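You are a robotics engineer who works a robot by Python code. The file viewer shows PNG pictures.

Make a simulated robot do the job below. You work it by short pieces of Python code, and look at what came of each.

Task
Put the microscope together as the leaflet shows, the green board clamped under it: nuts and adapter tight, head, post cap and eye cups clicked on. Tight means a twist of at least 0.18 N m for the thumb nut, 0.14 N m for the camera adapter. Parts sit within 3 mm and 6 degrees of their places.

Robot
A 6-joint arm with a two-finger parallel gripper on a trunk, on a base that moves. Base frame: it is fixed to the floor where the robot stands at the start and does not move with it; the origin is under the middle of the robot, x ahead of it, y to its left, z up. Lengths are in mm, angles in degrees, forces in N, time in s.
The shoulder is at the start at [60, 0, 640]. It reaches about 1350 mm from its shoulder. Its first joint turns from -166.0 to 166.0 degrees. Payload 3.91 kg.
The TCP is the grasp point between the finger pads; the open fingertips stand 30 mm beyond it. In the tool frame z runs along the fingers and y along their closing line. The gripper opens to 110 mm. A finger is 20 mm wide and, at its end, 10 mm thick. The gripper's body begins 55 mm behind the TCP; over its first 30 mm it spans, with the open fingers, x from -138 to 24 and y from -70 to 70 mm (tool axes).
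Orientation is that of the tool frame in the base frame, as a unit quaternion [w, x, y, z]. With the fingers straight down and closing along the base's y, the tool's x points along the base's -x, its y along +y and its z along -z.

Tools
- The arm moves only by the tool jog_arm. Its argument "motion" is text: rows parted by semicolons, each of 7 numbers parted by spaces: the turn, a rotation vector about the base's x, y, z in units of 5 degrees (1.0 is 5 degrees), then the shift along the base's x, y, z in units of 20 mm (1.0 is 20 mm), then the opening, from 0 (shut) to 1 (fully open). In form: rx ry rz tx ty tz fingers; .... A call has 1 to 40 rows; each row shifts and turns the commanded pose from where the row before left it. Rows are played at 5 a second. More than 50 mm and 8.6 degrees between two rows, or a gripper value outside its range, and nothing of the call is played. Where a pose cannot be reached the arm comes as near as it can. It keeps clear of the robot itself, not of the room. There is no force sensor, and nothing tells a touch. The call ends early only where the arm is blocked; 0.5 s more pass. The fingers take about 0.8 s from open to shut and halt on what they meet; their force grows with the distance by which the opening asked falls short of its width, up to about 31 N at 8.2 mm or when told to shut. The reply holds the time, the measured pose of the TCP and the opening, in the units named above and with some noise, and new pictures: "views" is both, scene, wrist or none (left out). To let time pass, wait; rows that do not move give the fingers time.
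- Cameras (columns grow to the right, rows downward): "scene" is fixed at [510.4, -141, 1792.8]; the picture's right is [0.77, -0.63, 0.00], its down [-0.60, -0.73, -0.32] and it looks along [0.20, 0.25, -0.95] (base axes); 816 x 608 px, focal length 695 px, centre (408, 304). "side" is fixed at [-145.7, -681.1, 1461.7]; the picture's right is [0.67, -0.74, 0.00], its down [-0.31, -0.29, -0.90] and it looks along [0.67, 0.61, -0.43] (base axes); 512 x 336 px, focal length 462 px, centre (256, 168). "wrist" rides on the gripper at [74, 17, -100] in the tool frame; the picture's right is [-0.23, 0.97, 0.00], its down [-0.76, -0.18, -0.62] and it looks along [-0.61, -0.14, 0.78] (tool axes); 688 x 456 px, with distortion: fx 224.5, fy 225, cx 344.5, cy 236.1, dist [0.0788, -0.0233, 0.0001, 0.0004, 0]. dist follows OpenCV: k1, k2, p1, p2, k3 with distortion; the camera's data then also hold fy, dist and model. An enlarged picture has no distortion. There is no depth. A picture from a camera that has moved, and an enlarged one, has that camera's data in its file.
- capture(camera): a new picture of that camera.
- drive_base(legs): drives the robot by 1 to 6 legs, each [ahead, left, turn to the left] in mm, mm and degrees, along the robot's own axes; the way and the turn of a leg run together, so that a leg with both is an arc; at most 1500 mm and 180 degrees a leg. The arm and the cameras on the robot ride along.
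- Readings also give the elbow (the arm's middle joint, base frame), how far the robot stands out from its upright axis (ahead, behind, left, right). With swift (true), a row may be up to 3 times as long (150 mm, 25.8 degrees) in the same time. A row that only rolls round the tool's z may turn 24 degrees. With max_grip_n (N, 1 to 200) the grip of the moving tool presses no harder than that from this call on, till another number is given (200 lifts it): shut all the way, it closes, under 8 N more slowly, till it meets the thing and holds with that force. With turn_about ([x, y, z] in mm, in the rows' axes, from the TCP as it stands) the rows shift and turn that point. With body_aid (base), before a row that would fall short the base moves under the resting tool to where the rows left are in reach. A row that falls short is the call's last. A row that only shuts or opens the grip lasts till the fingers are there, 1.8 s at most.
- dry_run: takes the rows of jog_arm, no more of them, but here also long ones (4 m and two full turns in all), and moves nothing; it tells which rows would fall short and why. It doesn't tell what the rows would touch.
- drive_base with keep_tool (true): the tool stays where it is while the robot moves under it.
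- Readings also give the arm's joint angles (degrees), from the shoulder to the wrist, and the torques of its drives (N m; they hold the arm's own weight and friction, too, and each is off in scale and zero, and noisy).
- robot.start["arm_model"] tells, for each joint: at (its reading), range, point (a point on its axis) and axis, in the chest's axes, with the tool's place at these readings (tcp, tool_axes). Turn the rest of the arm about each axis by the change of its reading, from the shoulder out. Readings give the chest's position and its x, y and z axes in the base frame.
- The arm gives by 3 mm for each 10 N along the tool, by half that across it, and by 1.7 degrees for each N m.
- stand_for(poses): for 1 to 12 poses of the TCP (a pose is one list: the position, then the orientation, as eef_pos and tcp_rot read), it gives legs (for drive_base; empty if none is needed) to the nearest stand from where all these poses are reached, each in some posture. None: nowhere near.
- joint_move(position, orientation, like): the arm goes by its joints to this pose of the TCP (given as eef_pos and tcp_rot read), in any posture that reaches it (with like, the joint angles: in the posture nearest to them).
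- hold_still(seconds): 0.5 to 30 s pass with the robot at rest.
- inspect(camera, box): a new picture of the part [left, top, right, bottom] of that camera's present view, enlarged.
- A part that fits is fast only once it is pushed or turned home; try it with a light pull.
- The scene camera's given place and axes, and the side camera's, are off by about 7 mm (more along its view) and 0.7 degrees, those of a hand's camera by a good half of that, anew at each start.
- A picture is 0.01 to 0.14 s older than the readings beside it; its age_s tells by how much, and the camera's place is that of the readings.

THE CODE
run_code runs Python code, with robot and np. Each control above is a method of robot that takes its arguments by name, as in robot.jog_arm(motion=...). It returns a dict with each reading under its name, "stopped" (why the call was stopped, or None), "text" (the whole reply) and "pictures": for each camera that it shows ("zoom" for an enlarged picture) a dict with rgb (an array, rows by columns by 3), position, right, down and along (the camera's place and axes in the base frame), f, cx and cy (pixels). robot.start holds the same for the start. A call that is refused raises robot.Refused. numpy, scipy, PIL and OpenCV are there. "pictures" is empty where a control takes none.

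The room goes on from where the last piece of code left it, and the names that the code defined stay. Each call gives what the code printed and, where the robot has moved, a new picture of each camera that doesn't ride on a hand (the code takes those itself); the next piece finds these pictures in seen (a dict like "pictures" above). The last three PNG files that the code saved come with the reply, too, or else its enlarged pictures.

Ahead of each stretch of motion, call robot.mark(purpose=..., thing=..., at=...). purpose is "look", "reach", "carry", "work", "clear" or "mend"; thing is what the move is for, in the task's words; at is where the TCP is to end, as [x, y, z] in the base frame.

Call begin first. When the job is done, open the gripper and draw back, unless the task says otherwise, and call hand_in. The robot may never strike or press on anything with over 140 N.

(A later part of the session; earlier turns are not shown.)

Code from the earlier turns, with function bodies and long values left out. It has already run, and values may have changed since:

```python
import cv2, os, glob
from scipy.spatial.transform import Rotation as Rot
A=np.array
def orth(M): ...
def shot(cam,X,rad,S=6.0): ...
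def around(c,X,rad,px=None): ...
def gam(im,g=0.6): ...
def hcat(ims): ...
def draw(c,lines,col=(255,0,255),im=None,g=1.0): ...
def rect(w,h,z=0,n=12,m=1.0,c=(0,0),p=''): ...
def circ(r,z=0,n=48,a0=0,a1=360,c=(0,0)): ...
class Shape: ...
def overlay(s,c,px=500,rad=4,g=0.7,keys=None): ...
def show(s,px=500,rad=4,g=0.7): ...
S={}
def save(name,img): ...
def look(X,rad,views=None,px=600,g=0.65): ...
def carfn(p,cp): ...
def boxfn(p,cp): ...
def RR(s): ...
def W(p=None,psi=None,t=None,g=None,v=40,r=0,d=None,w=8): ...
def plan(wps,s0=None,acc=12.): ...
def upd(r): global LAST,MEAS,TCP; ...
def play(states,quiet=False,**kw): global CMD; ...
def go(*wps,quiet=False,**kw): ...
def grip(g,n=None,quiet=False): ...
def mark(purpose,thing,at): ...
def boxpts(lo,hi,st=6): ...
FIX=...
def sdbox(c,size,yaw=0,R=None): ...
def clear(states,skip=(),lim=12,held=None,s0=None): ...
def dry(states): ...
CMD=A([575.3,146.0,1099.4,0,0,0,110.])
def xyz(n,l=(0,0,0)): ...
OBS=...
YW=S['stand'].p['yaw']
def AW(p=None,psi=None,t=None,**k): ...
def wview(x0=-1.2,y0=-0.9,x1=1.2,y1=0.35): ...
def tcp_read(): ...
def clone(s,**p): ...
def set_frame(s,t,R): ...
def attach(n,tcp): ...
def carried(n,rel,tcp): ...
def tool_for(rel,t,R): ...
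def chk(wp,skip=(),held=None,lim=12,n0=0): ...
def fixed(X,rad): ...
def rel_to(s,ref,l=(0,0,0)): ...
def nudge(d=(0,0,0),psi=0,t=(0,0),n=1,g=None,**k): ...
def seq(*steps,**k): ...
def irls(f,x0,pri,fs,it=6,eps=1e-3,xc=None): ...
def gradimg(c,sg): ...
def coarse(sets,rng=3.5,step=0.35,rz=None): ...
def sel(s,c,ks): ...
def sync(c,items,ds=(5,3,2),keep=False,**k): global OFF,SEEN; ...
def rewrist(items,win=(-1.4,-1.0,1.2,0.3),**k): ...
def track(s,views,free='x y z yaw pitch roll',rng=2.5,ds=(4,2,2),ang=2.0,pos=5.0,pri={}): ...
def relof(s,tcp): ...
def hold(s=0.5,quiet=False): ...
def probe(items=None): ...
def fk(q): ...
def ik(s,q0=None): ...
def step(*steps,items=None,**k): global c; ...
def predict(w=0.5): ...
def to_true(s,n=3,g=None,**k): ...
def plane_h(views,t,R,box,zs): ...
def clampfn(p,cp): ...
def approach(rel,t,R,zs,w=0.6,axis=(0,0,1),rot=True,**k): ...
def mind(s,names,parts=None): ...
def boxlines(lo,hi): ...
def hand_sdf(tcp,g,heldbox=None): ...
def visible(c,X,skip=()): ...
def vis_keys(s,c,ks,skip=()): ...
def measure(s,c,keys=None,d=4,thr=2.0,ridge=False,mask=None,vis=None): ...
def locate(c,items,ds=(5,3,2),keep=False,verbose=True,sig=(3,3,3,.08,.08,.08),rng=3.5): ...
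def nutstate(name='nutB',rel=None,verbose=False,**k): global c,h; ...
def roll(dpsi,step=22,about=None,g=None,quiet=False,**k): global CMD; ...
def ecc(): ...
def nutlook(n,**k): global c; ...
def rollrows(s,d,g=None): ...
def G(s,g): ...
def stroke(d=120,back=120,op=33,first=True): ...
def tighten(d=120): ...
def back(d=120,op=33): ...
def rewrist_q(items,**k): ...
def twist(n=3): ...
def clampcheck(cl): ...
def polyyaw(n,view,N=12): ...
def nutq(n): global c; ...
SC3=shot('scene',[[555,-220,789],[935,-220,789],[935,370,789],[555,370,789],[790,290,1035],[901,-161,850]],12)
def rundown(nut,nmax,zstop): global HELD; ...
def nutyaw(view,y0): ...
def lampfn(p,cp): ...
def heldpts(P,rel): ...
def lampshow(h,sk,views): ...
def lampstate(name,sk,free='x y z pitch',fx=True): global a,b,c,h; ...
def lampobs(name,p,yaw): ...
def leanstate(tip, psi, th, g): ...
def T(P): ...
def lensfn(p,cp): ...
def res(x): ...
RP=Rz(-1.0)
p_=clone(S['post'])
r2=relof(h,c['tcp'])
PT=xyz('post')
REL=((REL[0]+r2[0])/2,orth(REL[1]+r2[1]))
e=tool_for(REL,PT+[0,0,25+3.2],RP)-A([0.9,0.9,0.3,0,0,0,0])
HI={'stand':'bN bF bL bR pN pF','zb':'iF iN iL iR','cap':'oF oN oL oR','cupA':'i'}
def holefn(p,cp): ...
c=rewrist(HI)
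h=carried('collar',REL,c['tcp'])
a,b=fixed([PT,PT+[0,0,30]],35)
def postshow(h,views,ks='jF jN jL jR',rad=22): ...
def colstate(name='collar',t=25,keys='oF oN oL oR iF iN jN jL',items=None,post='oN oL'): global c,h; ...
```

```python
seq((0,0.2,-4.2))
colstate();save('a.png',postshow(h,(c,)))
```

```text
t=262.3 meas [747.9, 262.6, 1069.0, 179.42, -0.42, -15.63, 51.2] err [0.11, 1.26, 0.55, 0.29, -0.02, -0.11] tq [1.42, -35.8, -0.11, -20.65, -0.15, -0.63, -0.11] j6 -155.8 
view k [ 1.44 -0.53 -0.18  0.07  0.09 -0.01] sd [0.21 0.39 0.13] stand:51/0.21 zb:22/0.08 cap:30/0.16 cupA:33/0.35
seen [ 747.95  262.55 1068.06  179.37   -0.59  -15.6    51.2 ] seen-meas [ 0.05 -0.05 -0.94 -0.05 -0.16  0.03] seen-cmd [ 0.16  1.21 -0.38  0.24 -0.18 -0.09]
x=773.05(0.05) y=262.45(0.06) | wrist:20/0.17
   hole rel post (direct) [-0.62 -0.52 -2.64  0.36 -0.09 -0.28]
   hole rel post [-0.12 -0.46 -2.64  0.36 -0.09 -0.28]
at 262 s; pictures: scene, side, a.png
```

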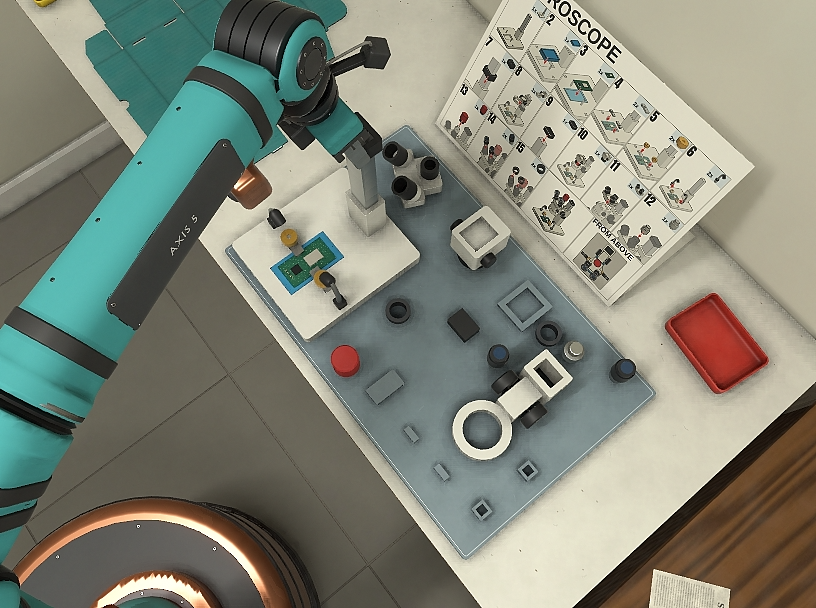

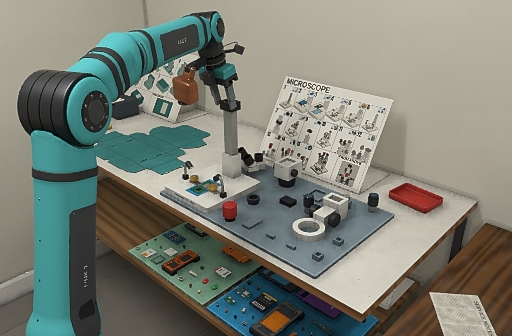

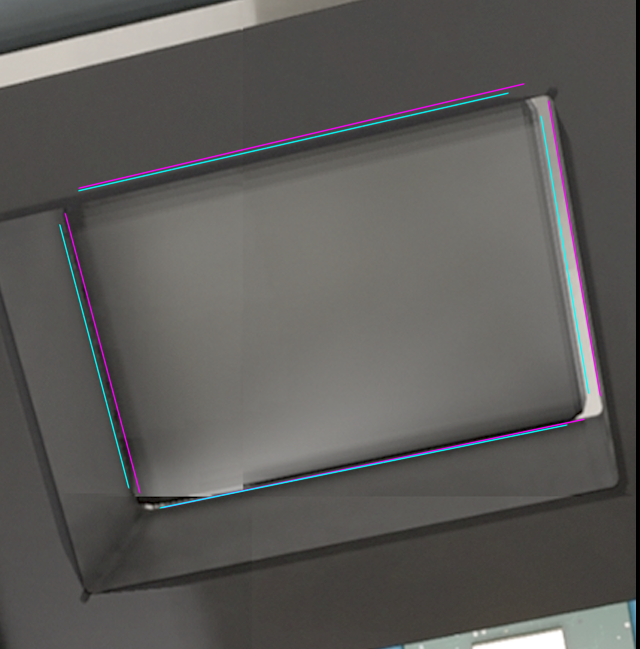

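```python
go(W(d=(0,0.5,-15),psi=CMD[3]-0.15,v=8),W(d=(0,0.3,-55),v=14))
c=rewrist(HI,verbose=False);h=carried('collar',REL,c['tcp']);track(h,[(c,'oF oL oR')],'x y yaw',rng=0);print(rel_to(h,S['post'],(0,0,-25)),relof(h,c['tcp'])[0])
a,b=fixed([PT,PT+[-40,0,-90],PT+[40,0,130]],45);save('a.png',hcat([look([PT,PT+[-40,0,-90],PT+[40,0,130]],45,[b],800),overlay(h,c,700,20,0.6)]))
```

```text
t=264.1 meas [748.1, 263.0, 997.5, 178.96, -0.6, -15.62, 51.2] err [0.31, 0.86, -0.95, -0.02, -0.2, -0.11] tq [0.23, -37.59, -0.64, -19.69, 0.22, 0.2, -0.11] j6 -154.4 
seen [747.64 263.11 998.18 178.91  -0.65 -15.66  51.2 ] seen-meas [-0.46  0.11  0.68 -0.05 -0.05 -0.04] seen-cmd [-0.15  0.98 -0.27 -0.07 -0.25 -0.15]
x=772.11(0.03) y=262.48(0.03) yaw=-1.15(0.10) | wrist:21/0.12
[ -0.37  -0.02 -72.5   -0.15  -0.16  -0.22] [18.78107432  0.03624316 23.68272503]
at 264 s; pictures: scene, side, a.png
```

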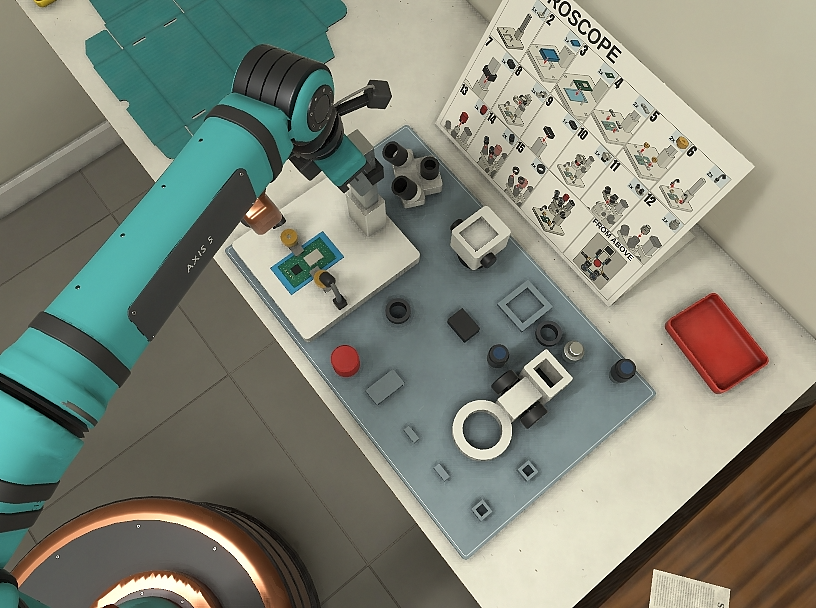

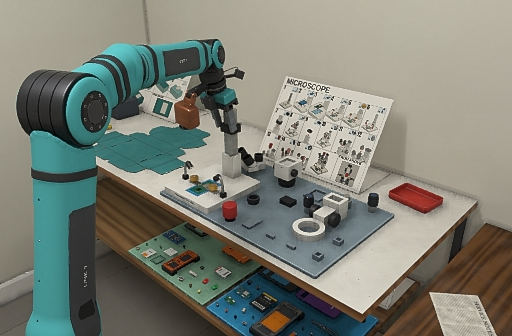

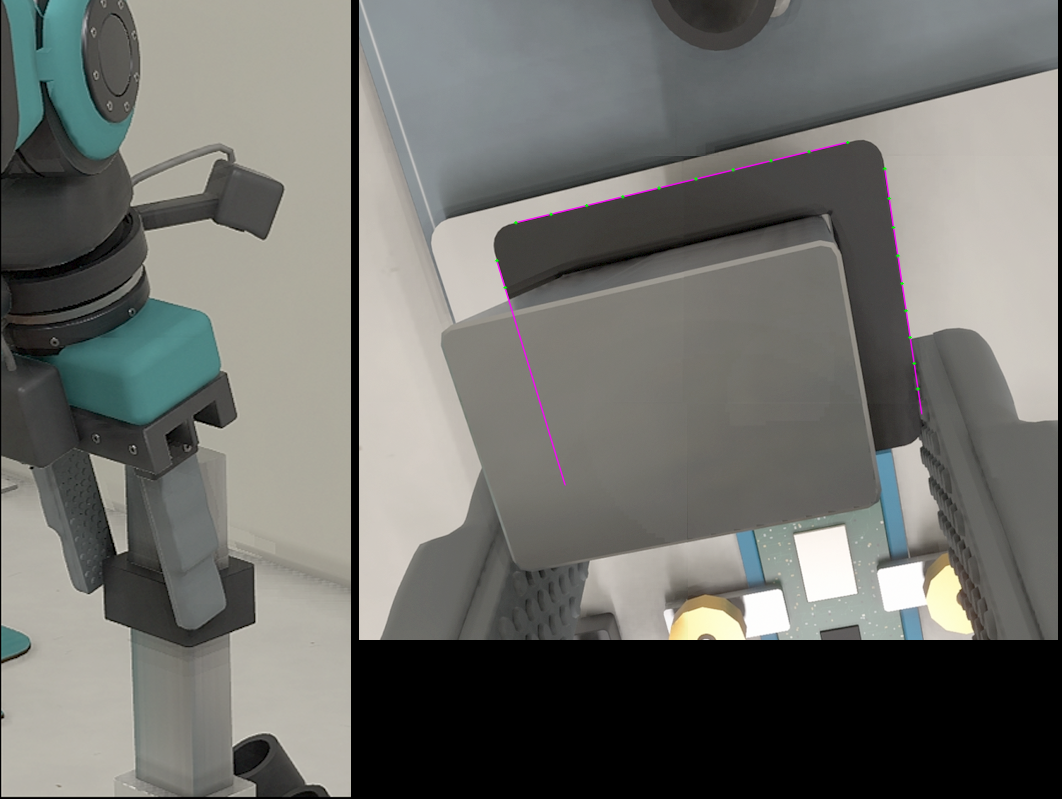

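```python
tp,tR=c['tcp'];v=around(b,[PT,PT+[-40,0,0],PT+[40,0,130]],40,1100)
ls=[T(circ(40,z,40)) for z in(-105,-115,-125)]+[T([[24,-56,z],[24,56,z],[-24,56,z],[-24,-56,z],[24,-56,z]]) for z in(-55,-100)]
im=draw(v,ls,g=0.55);im=draw(v,list(T(FIX['cam'])),(0,255,255),im)
save('a.png',im)
fin=SEEN.copy();fin[2]-=143.2-72.5;clear(fin,lim=20)
fl=np.concatenate([circ(40,z,60) for z in(-100,-105,-110)]);print([OBS['post'](circ(40,z,60)@RR(fin).T+fin[:3]).min().round(1) for z in(-100,-105,-110,-115)])
```

```text
clearance: body-post 4.8@[748, 263, 927, 179], fing-post 7.4@[748, 263, 927, 179], fing-postblock 9.4@[748, 263, 927, 179], cam-post 12.5@[748, 263, 927, 179], wrist-post 18.8@[748, 263, 927, 179]
[np.float64(6.8), np.float64(11.8), np.float64(16.8), np.float64(21.8)]
at 264 s; pictures: a.png
```

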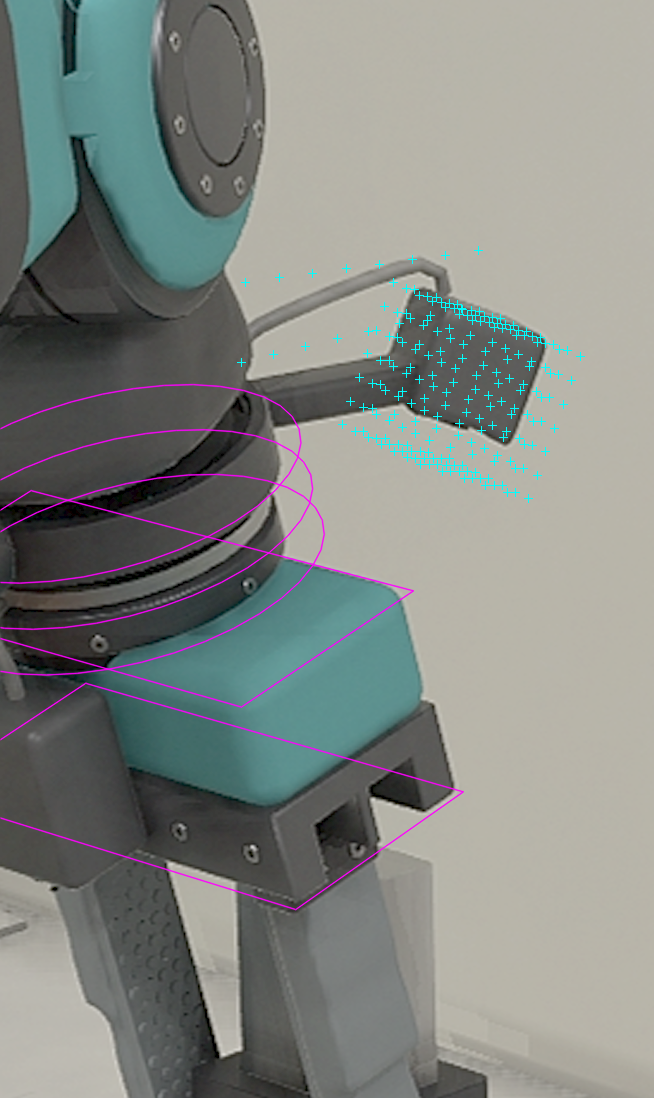

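```python
go(W(d=(0.2,0.2,-62),v=14),W(d=(0,0,-8.8),v=5))
c=rewrist({'stand':'bN bF bL bR pN pF','zb':'iF iN iL iR oN oL','cap':'oF oN oL oR','cupA':'i'});h=carried('collar',REL,c['tcp']);print(rel_to(h,S['post'],(0,0,-25)))
a,b=fixed([PT-[0,0,143],PT-[0,0,118]],40);v=around(b,[PT-[0,0,143],PT-[0,0,118]],40,700);cv=h.curves(b)
save('a.png',hcat([draw(v,[cv[k] for k in 'oN oR bN bR'.split()],g=0.6),gam(v['rgb'],0.6)]))
```

```text
t=265.9 meas [747.7, 264.1, 928.7, 178.96, -0.6, -15.17, 51.2] err [-0.29, 1.76, 1.05, -0.02, -0.19, 0.34] tq [1.76, -33.65, -1.01, -21.02, -0.34, -1.4, 0.01] j6 -153.6 
view k [ 2.09  0.49 -0.36 -0.05 -0.06  0.01] sd [0.21 0.25 0.13] stand:29/0.60 cap:25/0.11 cupA:36/0.23
seen [748.48 262.94 928.61 178.91  -0.55 -15.25  51.2 ] seen-meas [ 0.78 -1.16 -0.09 -0.05  0.05 -0.08] seen-cmd [ 0.49  0.6   0.97 -0.07 -0.15  0.26]
[   0.13   -0.13 -142.24   -0.09    0.26   -0.13]
at 266 s; pictures: scene, side, a.png
```

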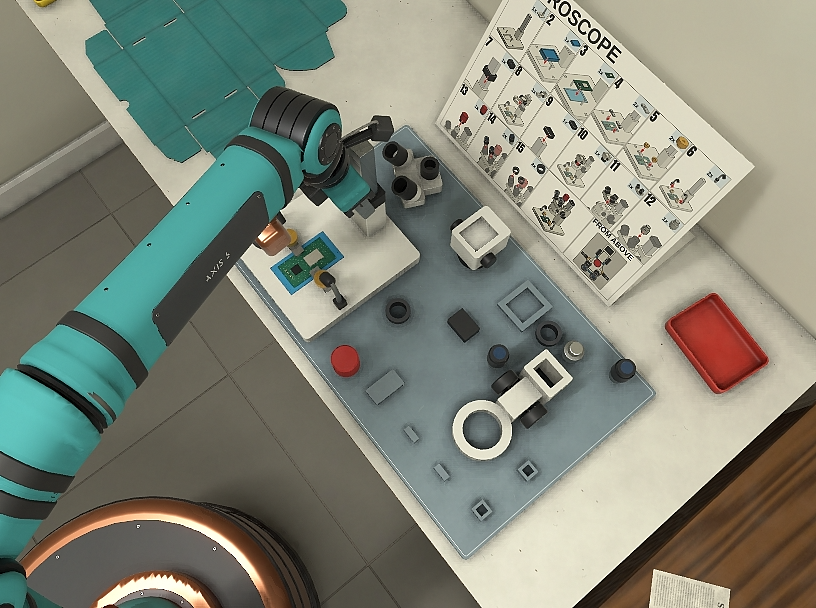

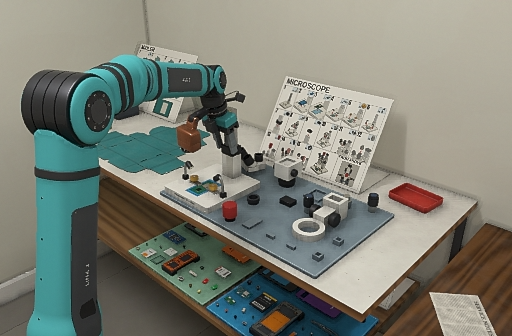

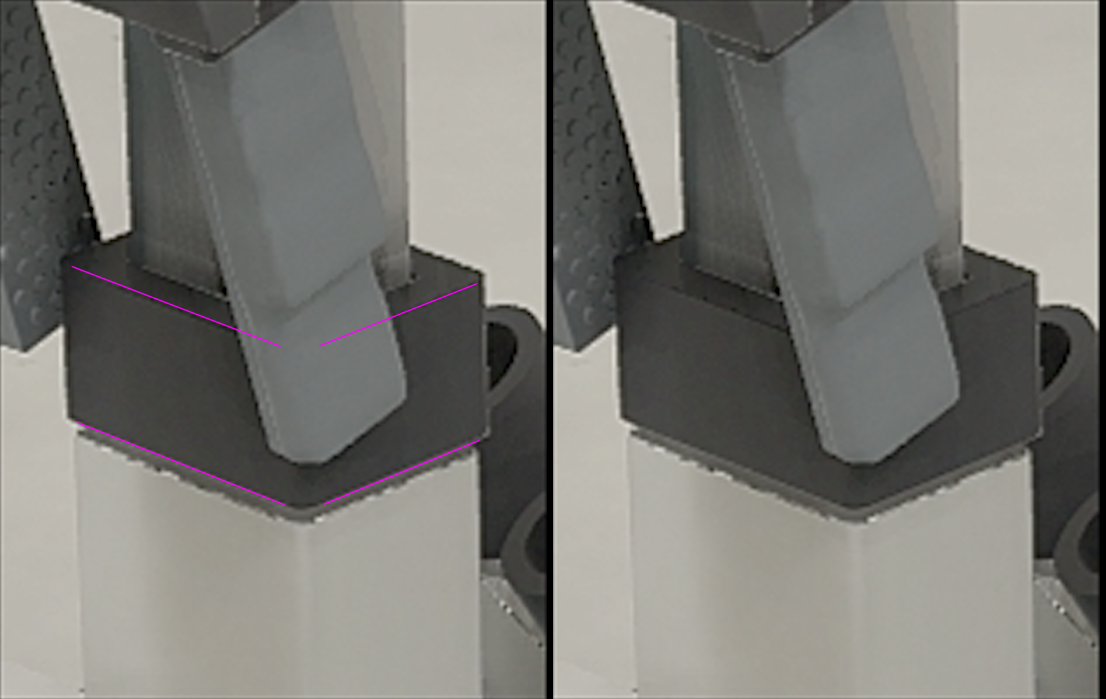

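```python
s=clone(S['car']);a3=shot('scene',[xyz('car'),xyz('car',(-160,0,-35))],45);track(s,[(a3,None)],'x y yaw')
OBS['collarP']=sdbox(PT-[0,0,143-12.5],[40,52,25],YW)
CR=xyz('car')
s0=G(CMD,64)+[0,0,-1.2,0,0,0,0]
wp=[W(d=(-32,0,32),v=20,r=15),W((715,150,1000),psi=160,t=(0,-8),v=40,r=50),W((CR[0]-0.3,CR[1],945),psi=89,t=(0,0),g=56,r=30,v=40),W((CR[0]-0.3,CR[1],882),v=18)]
st=plan(wp,s0);clear(st,lim=25,s0=s0);print(len(st));dry(st)
```

```text
x=809.54(0.03) y=-99.06(0.04) yaw=-0.97(0.03) | scene:182/0.11
clearance: fing-collarP 5.3@[738, 262, 936, 179], body-post 7.6@[745, 262, 930, 179], fing-car.s 10.7@[809, -99, 882, 89], fing-post 13.1@[745, 262, 930, 179], fing-postblock 13.5@[745, 262, 930, 179], cam-post 13.8@[745, 262, 930, 179], wrist-post 21.8@[745, 262, 930, 179], fing-car.a 24.1@[809, -99, 882, 89]
18
every row is in reach
at 266 s; pictures: scene, side, 3689_zoom.png, 3690_zoom.png, 3691_zoom.png
```

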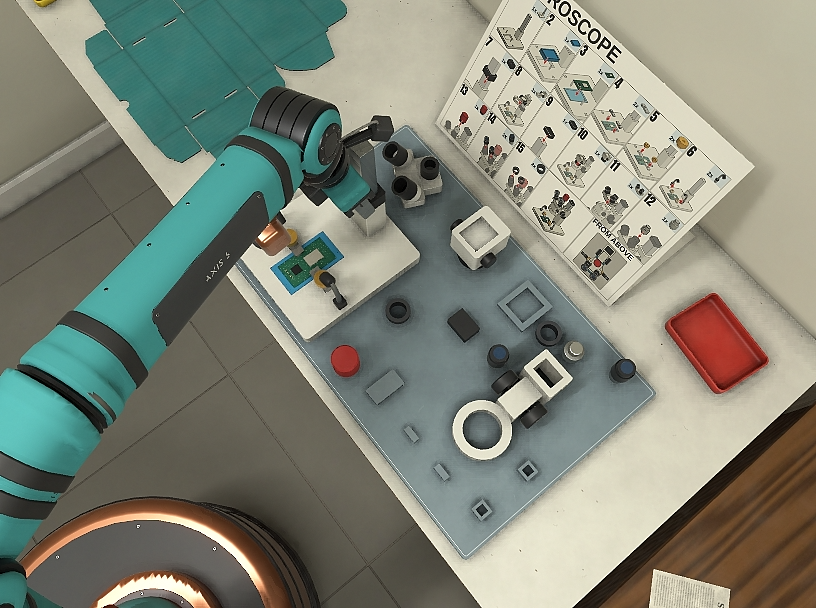

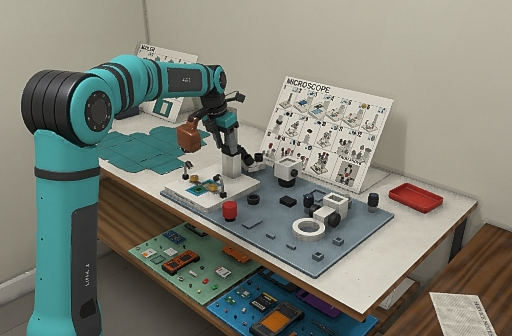

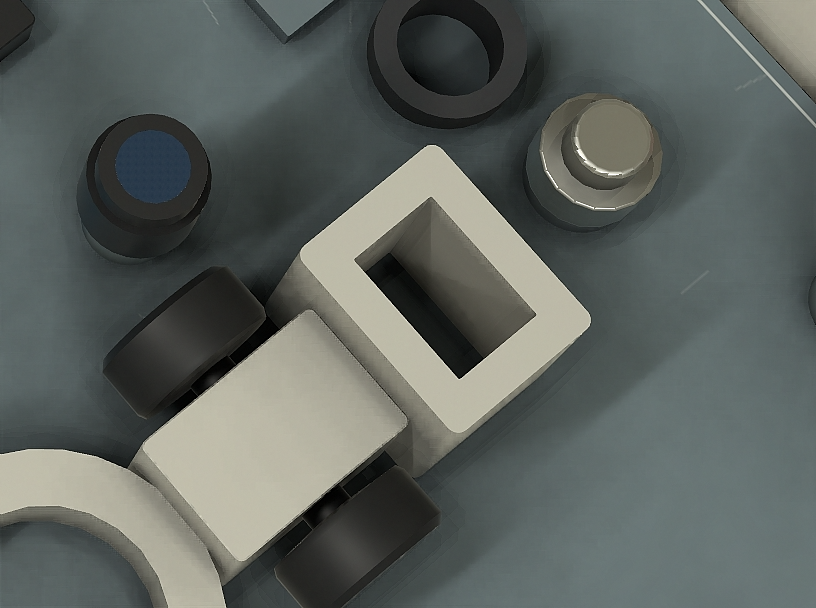

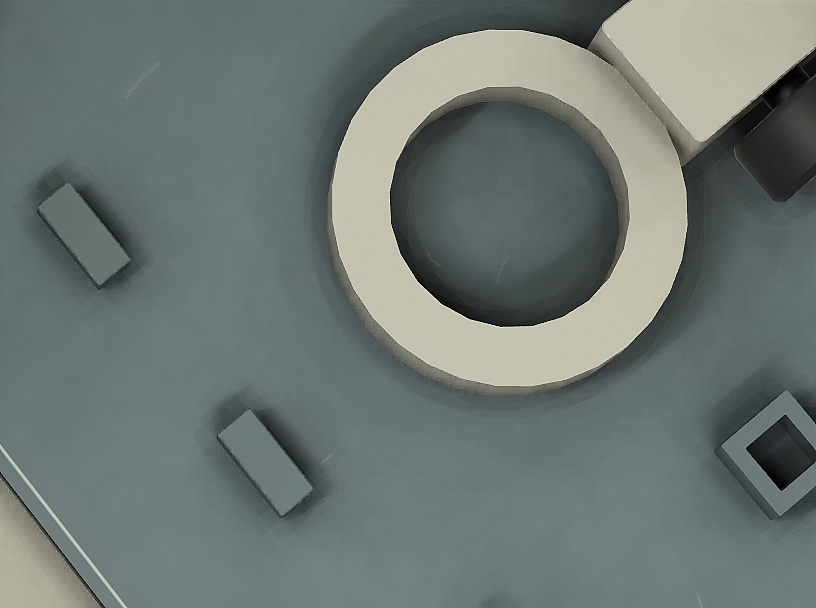

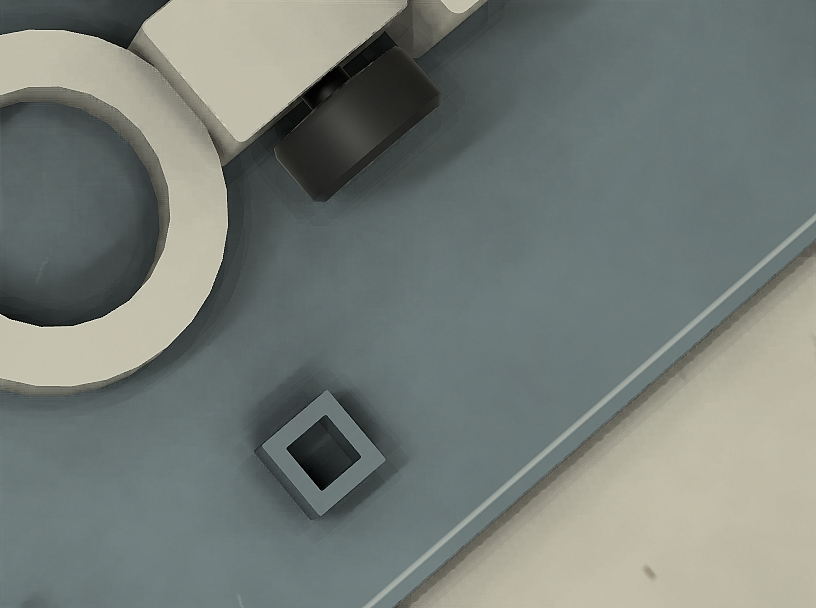

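```python
play([G(s0,0)],quiet=True)
mark('clear','collar',CMD[:3]+[-32,0,32]);play([s0],quiet=True);HELD=None
mark('reach','focus carrier',[CR[0],CR[1],858]);go(*wp)
c=rewrist({'car':'oF oN oL oR iF iN iL iR ri','mat':'R F'})
def armfn(p,cp): return rect(p['w'],p['h'],0,10,4,p='o')
X0=xyz('car',(-49,0,-18));ar=Shape(armfn,'x y z w h',x=X0[0],y=X0[1],z=X0[2],yaw=-0.97,w=50,h=36)
track(ar,[(c,None),(a3,None)],'x y z w h',rng=3,ds=(12,6,3,2));print(rel_to(ar,S['car']))
save('a.png',cv2.resize(gam(c['rgb'],0.8),None,fx=0.4,fy=0.4,interpolation=cv2.INTER_AREA));save('b.png',show(ar,600,8))
a,b=fixed([PT-[0,0,143],PT-[0,0,118]],40);save('c.png',look([PT-[0,0,143],PT-[0,0,118]],40,[a,b],600))
```

```text
t=271.6 meas [809.4, -98.8, 883.2, 89.03, 0.0, 0.16, 56.6] err [0.09, 0.29, 1.2, 0.03, 0.0, 0.16] tq [0.29, -43.27, -0.77, -21.2, 0.24, -0.34, -0.13] j6 -96.5 
view k [ 1.5   0.6  -1.46  0.    0.14  0.03] sd [0.08 0.14 0.06] car:132/0.18 mat:10/0.27
seen [809.17 -98.12 883.65  89.1   -0.04   0.19  56.6 ] seen-meas [-0.23  0.68  0.45  0.07 -0.04  0.02] seen-cmd [-0.14  0.96  1.65  0.1  -0.04  0.19]
x=759.27(0.04) y=-98.21(0.05) z=823.43(0.11) w=51.38(0.07) h=35.98(0.06) | wrist:35/0.08 scene:35/0.10
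[-50.34   0.03 -19.54  -0.01   0.     0.  ]
at 272 s; pictures: scene, side, a.png, b.png, c.png
```

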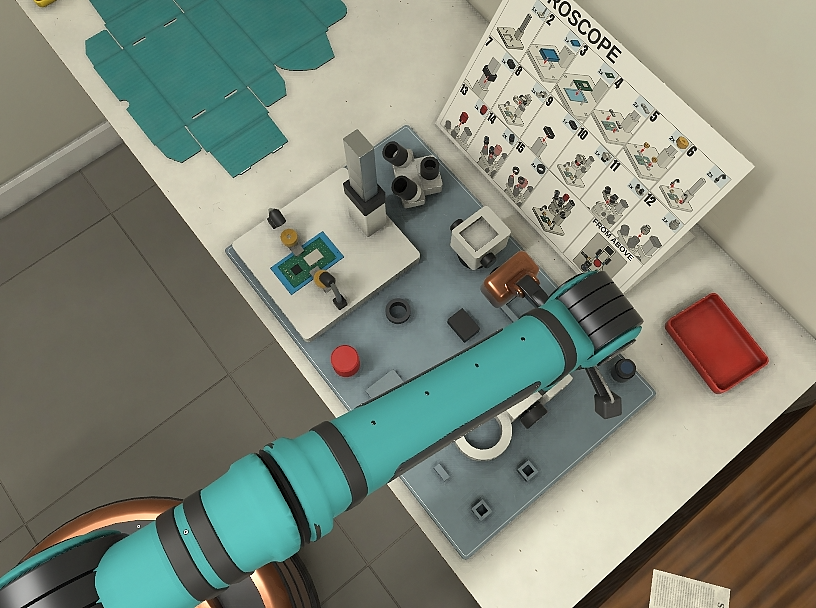

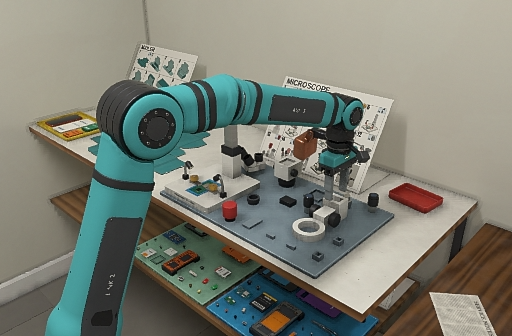

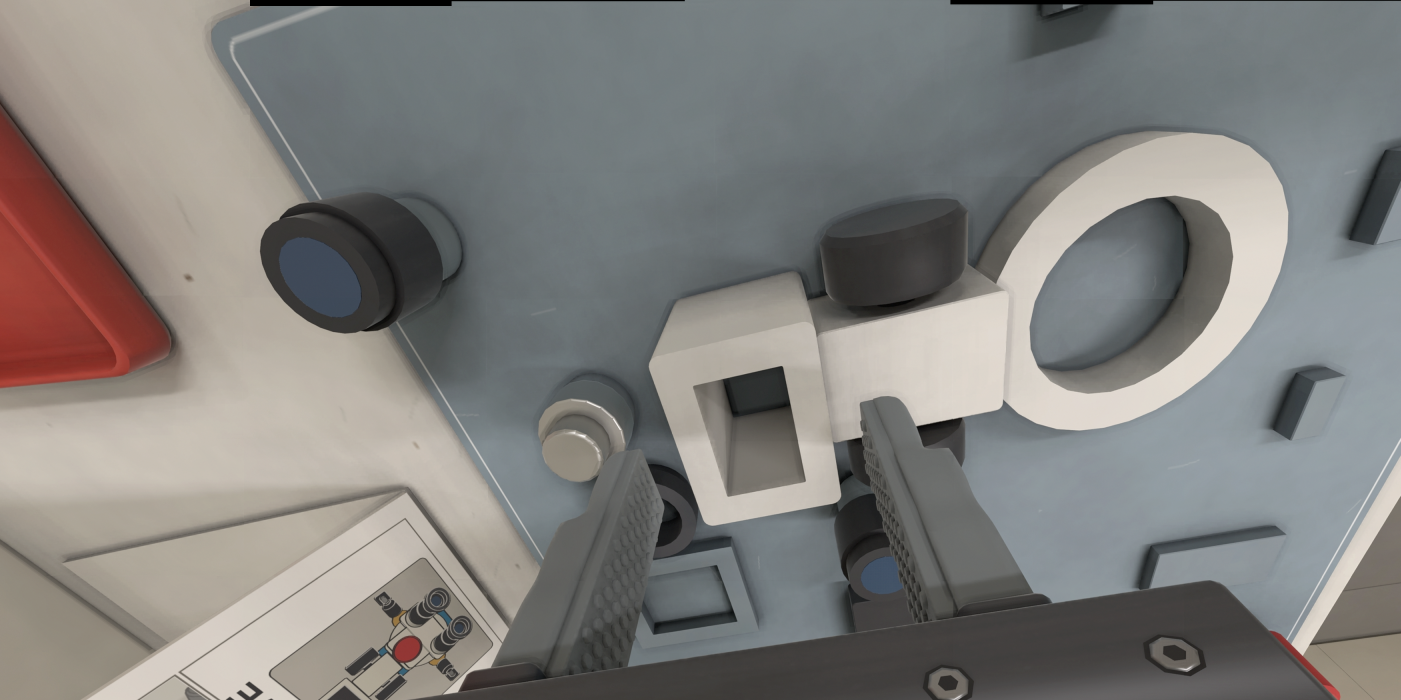

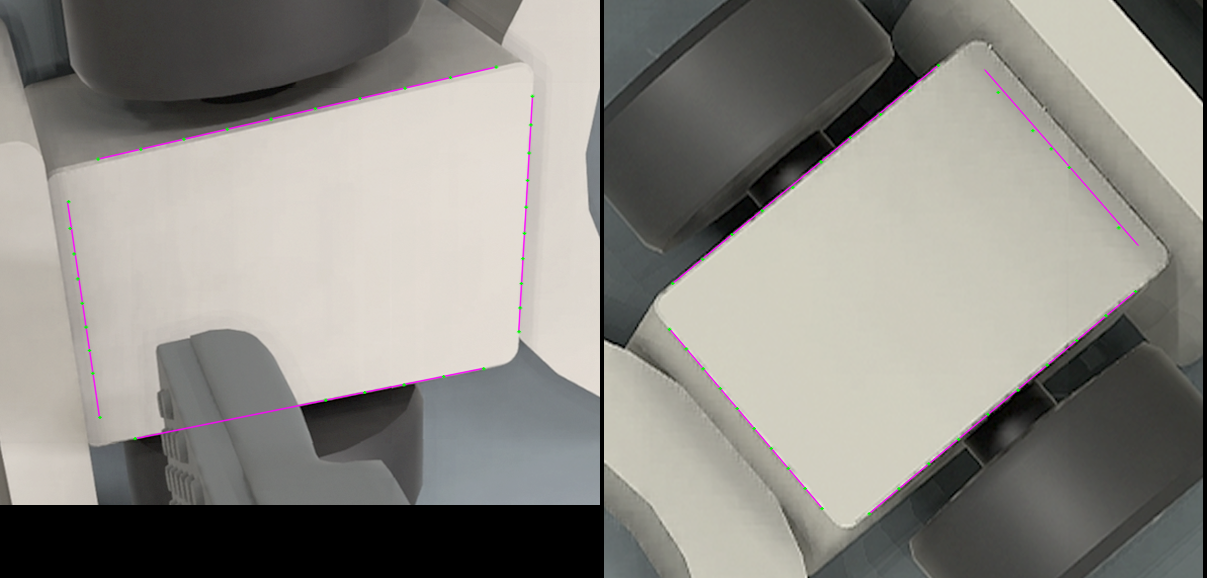

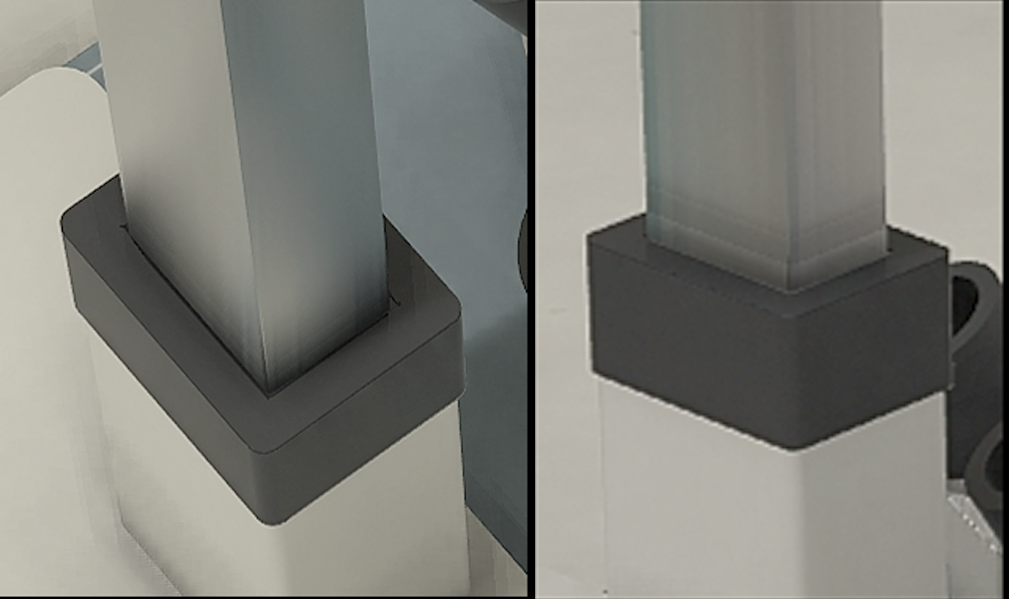

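```python
WCAR=c
cp_=clone(S['collar'],x=PT[0],y=PT[1],z=910);track(cp_,[(a,'oN oR oF bN bR'),(b,'bN bR')],'x y z yaw',rng=2);S['collarP']=cp_
go(W((CR[0]-0.2,CR[1]-0.5,857.0-0.7),psi=88.95,g=53,v=14));grip(0)
c=rewrist({'mat':'R F','ep2':'l','car':'ri ro'});h=clone(S['car']);track(h,[(c,'oL oR iF iN iL iR ri ro')],'x y yaw',rng=1.5);REL=relof(h,c['tcp']);print(REL[0],Rot.from_matrix(REL[1]).as_euler('ZYX',degrees=True))
tq0=A(LAST['joint torques'])
```

```text
x=772.48(0.09) y=262.89(0.11) z=908.10(0.19) yaw=-0.89(0.21) | scene:43/0.20 side:20/0.12
t=272.6 meas [809.1, -98.6, 858.5, 89.03, 0.16, 0.16, 53.7] err [-0.31, 0.99, 2.2, 0.08, 0.16, 0.16] tq [0.68, -44.42, 0.44, -20.61, 0.18, -0.32, 0.02] j6 -96.6 
t=273.6 meas [808.9, -98.3, 858.5, 89.03, 0.16, 0.16, 43.8] err [-0.51, 1.29, 2.2, 0.08, 0.16, 0.16] tq [0.47, -42.16, -0.93, -19.62, 0.77, -0.91, -0.06] j6 -96.6 
view k [ 0.82 -0.56 -0.32 -0.12  0.14  0.07] sd [0.1  0.09 0.05] mat:11/1.01 ep2:29/0.49 car:106/0.60
seen [809.53 -99.18 858.16  89.12   0.08   0.25  43.8 ] seen-meas [ 0.63 -0.88 -0.34  0.09 -0.09  0.09] seen-cmd [0.13 0.41 1.86 0.17 0.08 0.25]
x=809.58(0.02) y=-99.20(0.03) yaw=-1.02(0.02) | wrist:150/0.72
[ 0.0386768  -0.10942195 15.19861558] [-89.85561659   0.24966525 179.92728288]
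at 274 s; pictures: scene, side, 3759_zoom.png, 3760_zoom.png, 3761_zoom.png
```

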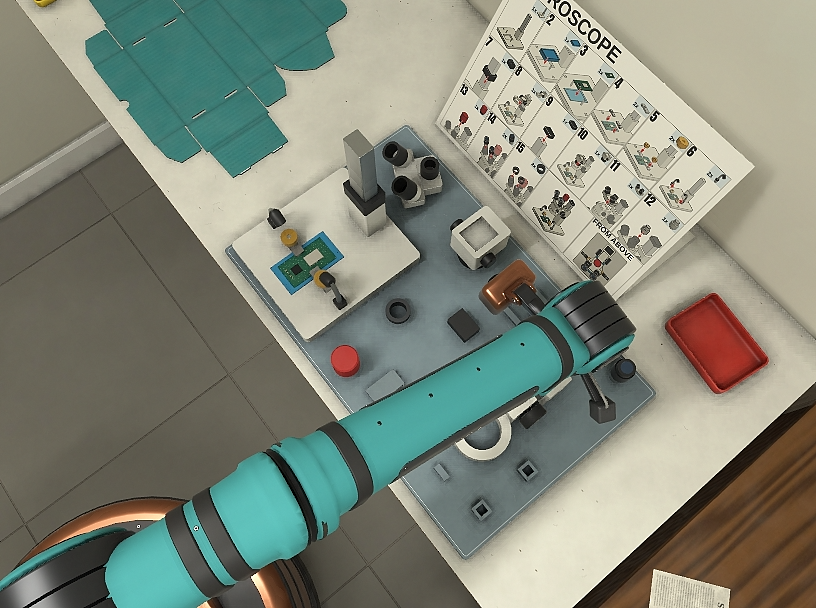

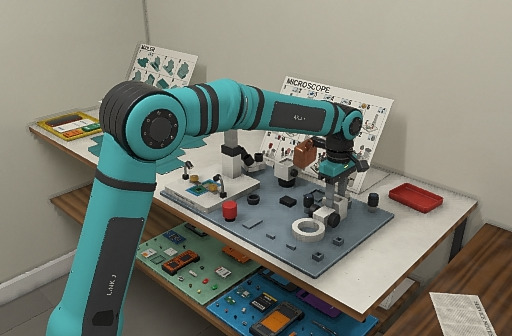

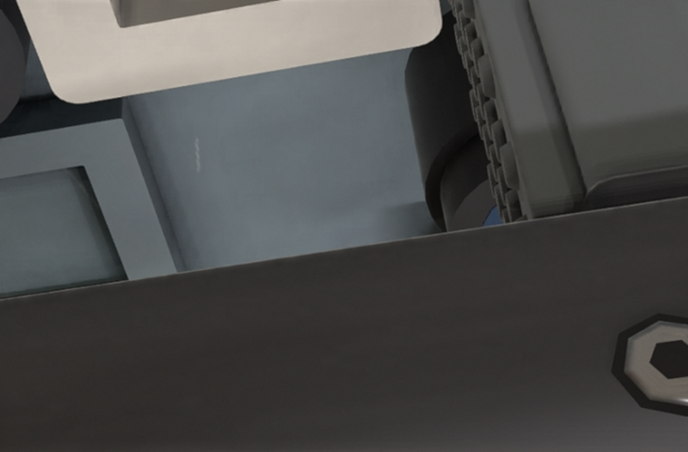

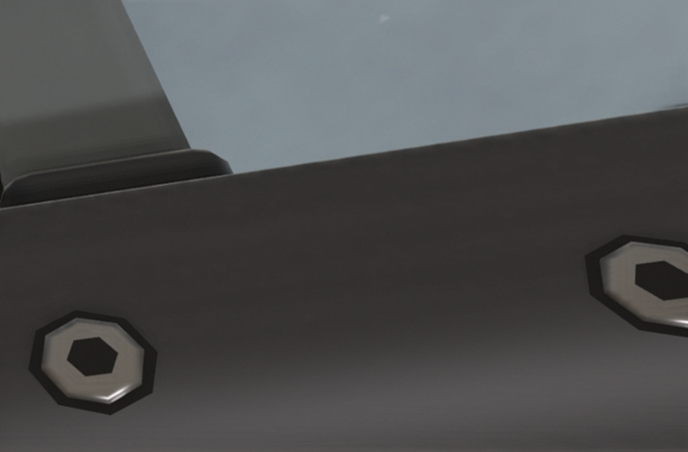

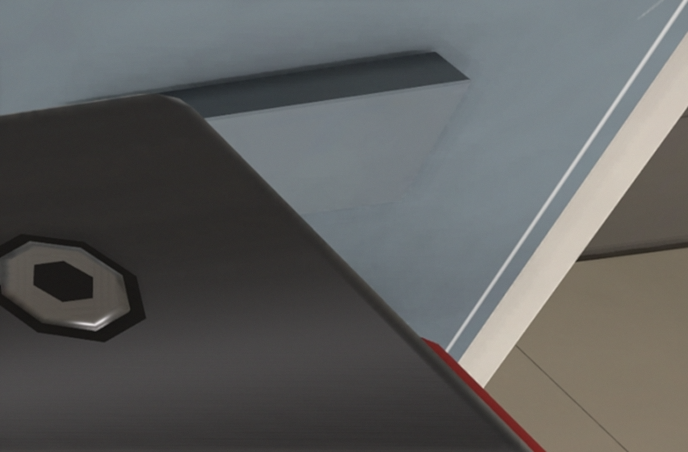

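```python
mark('carry','focus carrier',[PT[0],PT[1],978.2])
for k in('car.s','car.a','car.r'): OBS.pop(k)
go(W(d=(0,0,30),v=12))
def carfn2(p,cp):
    d=carfn(p,cp);d.update(rect(p['iw'],p['ih'],-55,8,1.5,p='j'));d.update(rect(p['w'],p['h'],-55,10,4,p='b'));d.update(rect(51.4,36,-19.5,10,4,c=(-50.3,0),p='a'));return d
S['car'].fn=carfn2
HELD=([0,45,45],[84,250,60])
c=rewrist({'mat':'R F','ep2':'l'});h=carried('car',REL,c['tcp']);track(h,[(c,'oL oR iF iN iL iR ri ro aN aR bR')],'x y z yaw pitch roll',rng=1.5,ds=(12,6,3,2));r2=relof(h,c['tcp']);print(r2[0],Rot.from_matrix(r2[1]).as_euler('ZYX',degrees=True))
save('a.png',overlay(h,c,1000,10,0.9))
```

```text
t=274.7 meas [807.9, -97.3, 886.5, 89.03, -0.0, -0.32, 43.8] err [-1.51, 2.29, 0.2, 0.08, -0.0, -0.32] tq [0.45, -47.29, -0.89, -23.3, 0.13, -0.11, 0.06] j6 -96.6 
view k [ 1.43  0.46 -2.46  0.01  0.03  0.03] sd [0.3  0.27 0.37] mat:3/0.52 ep2:30/0.33
seen [807.73 -98.12 887.06  89.07  -0.01  -0.07  43.8 ] seen-meas [-0.17 -0.82  0.56  0.05 -0.01  0.25] seen-cmd [-1.68  1.47  0.76  0.12 -0.01 -0.07]
x=807.71(0.02) y=-97.84(0.04) z=871.29(0.07) yaw=-0.96(0.02) pitch=-0.19(0.03) roll=0.03(0.04) | wrist:186/0.33
[-0.28157863  0.04355449 15.76357365] [ -89.96579462    0.12273733 -179.95637502]
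at 275 s; pictures: scene, side, a.png
```

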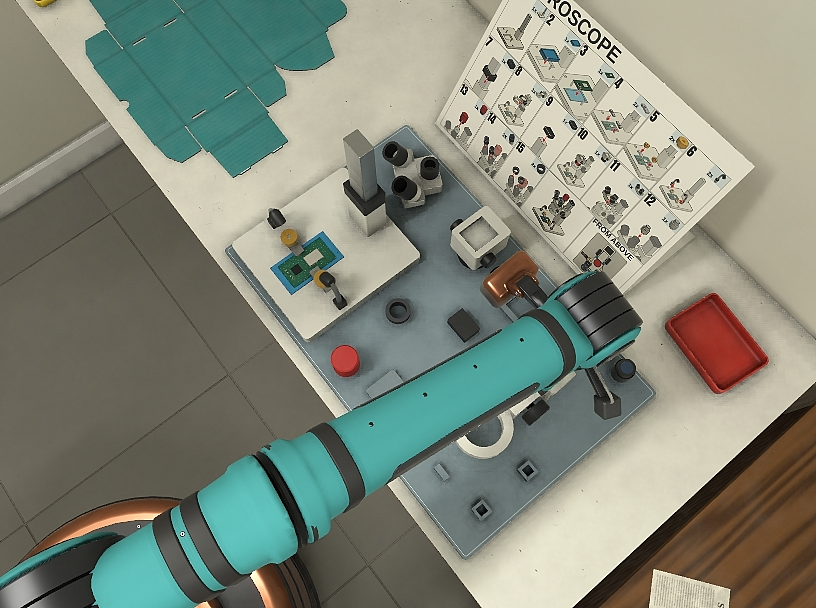

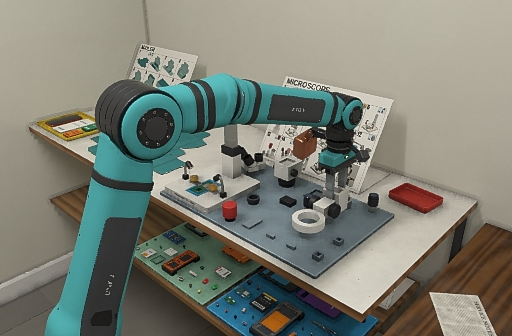

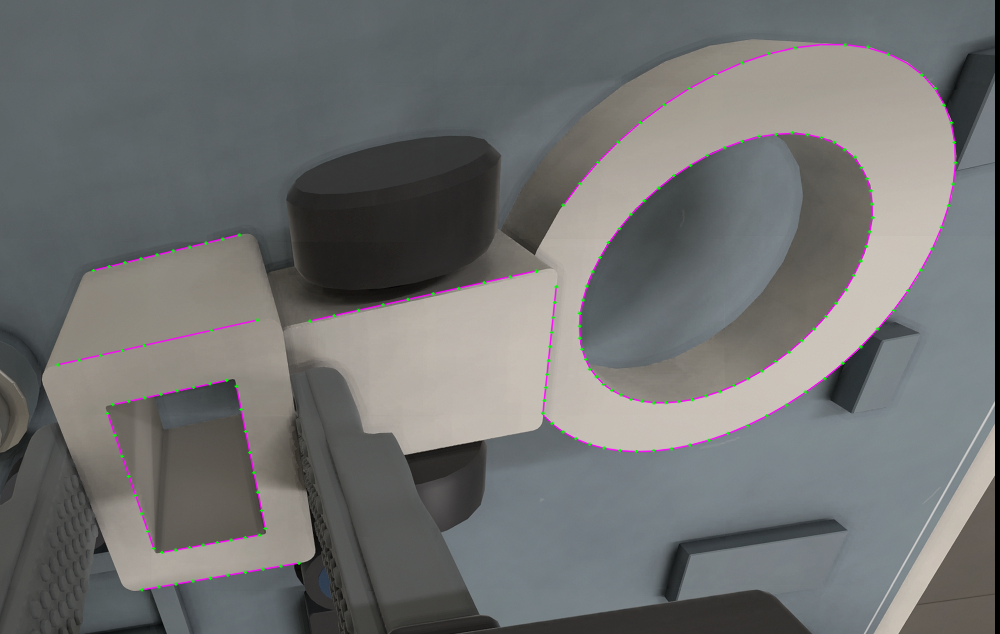

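```python
REL=r2
CARP=np.r_[boxpts([-22,-28,-55],[22,28,0],6),boxpts([-76,-40,-55],[-22,40,-15],8),circ(42,-55,40,c=(-117,0)),circ(42,-35,40,c=(-117,0))];HP=(heldpts(CARP,REL),44)
e=tool_for(REL,PT+[0,0,55+3.5],RP)-A([0.6,1.5,-0.3,0,0,0,0]);print(e)
wp=[W((790,20,1130),v=40,r=70),W((e[0],e[1],1130),psi=e[3],t=e[4:6],v=38,r=18),W(e[:3],v=10)]
wp=[W(d=(0,0,70),v=35,r=40)]+wp
st=plan(wp);clear(st,lim=25,held=HP,skip=('mat',));print(len(st))
play(st)
c=rewrist(HI);h=carried('car',REL,c['tcp']);track(h,[(c,'oL oR iF iN iL iR ri ro aN aR bR')],'x y z yaw pitch roll',rng=0,ds=(5,3,2));r2=relof(h,c['tcp']);print(r2[0],Rot.from_matrix(r2[1]).as_euler('ZYX',degrees=True))
print(rel_to(h,S['post'],(0,0,-55)))
a,b=fixed([PT,PT+[0,0,60]],40)
save('a.png',postshow(h,(c,b),'jF jN jL jR bR',32));save('b.png',cv2.resize(gam(c['rgb'],0.8),None,fx=0.4,fy=0.4,interpolation=cv2.INTER_AREA))
```

```text
[ 772.02277461  260.62913844 1102.51365362   89.03415865   -0.0414762     0.12348001    0.        ]
clearance: held-post 3.9@[772, 261, 1103, 89], held-ep1 10.0@[809, -99, 909, 89], held-cupB 23.3@[809, -100, 891, 89]
17
t=279.4 meas [773.4, 261.8, 1104.6, 89.03, -0.08, -0.08, 43.8] err [1.38, 1.17, 2.09, -0.01, -0.04, -0.2] tq [1.11, -46.57, -0.87, -23.79, 0.19, -0.21, -0.2] j6 -68.9 
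view k [ 0.42 -0.67 -1.23  0.01  0.04  0.01] sd [0.5  0.39 0.29] stand:42/0.18 zb:14/0.22
seen [ 772.83  261.63 1103.59   89.16   -0.14    0.06   43.8 ] seen-meas [-0.57 -0.17 -1.01  0.14 -0.06  0.14] seen-cmd [ 0.81  1.    1.08  0.13 -0.1  -0.06]
x=772.77(0.02) y=261.88(0.04) z=1087.82(0.07) yaw=-0.87(0.02) pitch=-0.08(0.03) roll=-0.09(0.04) | wrist:180/0.32
[-0.28566091  0.04727045 15.7718826 ] [ -89.96807919    0.13985504 -179.94955666]
[ 0.31 -0.6   4.87  0.13 -0.08 -0.09]
at 279 s; pictures: scene, side, a.png, b.png
```

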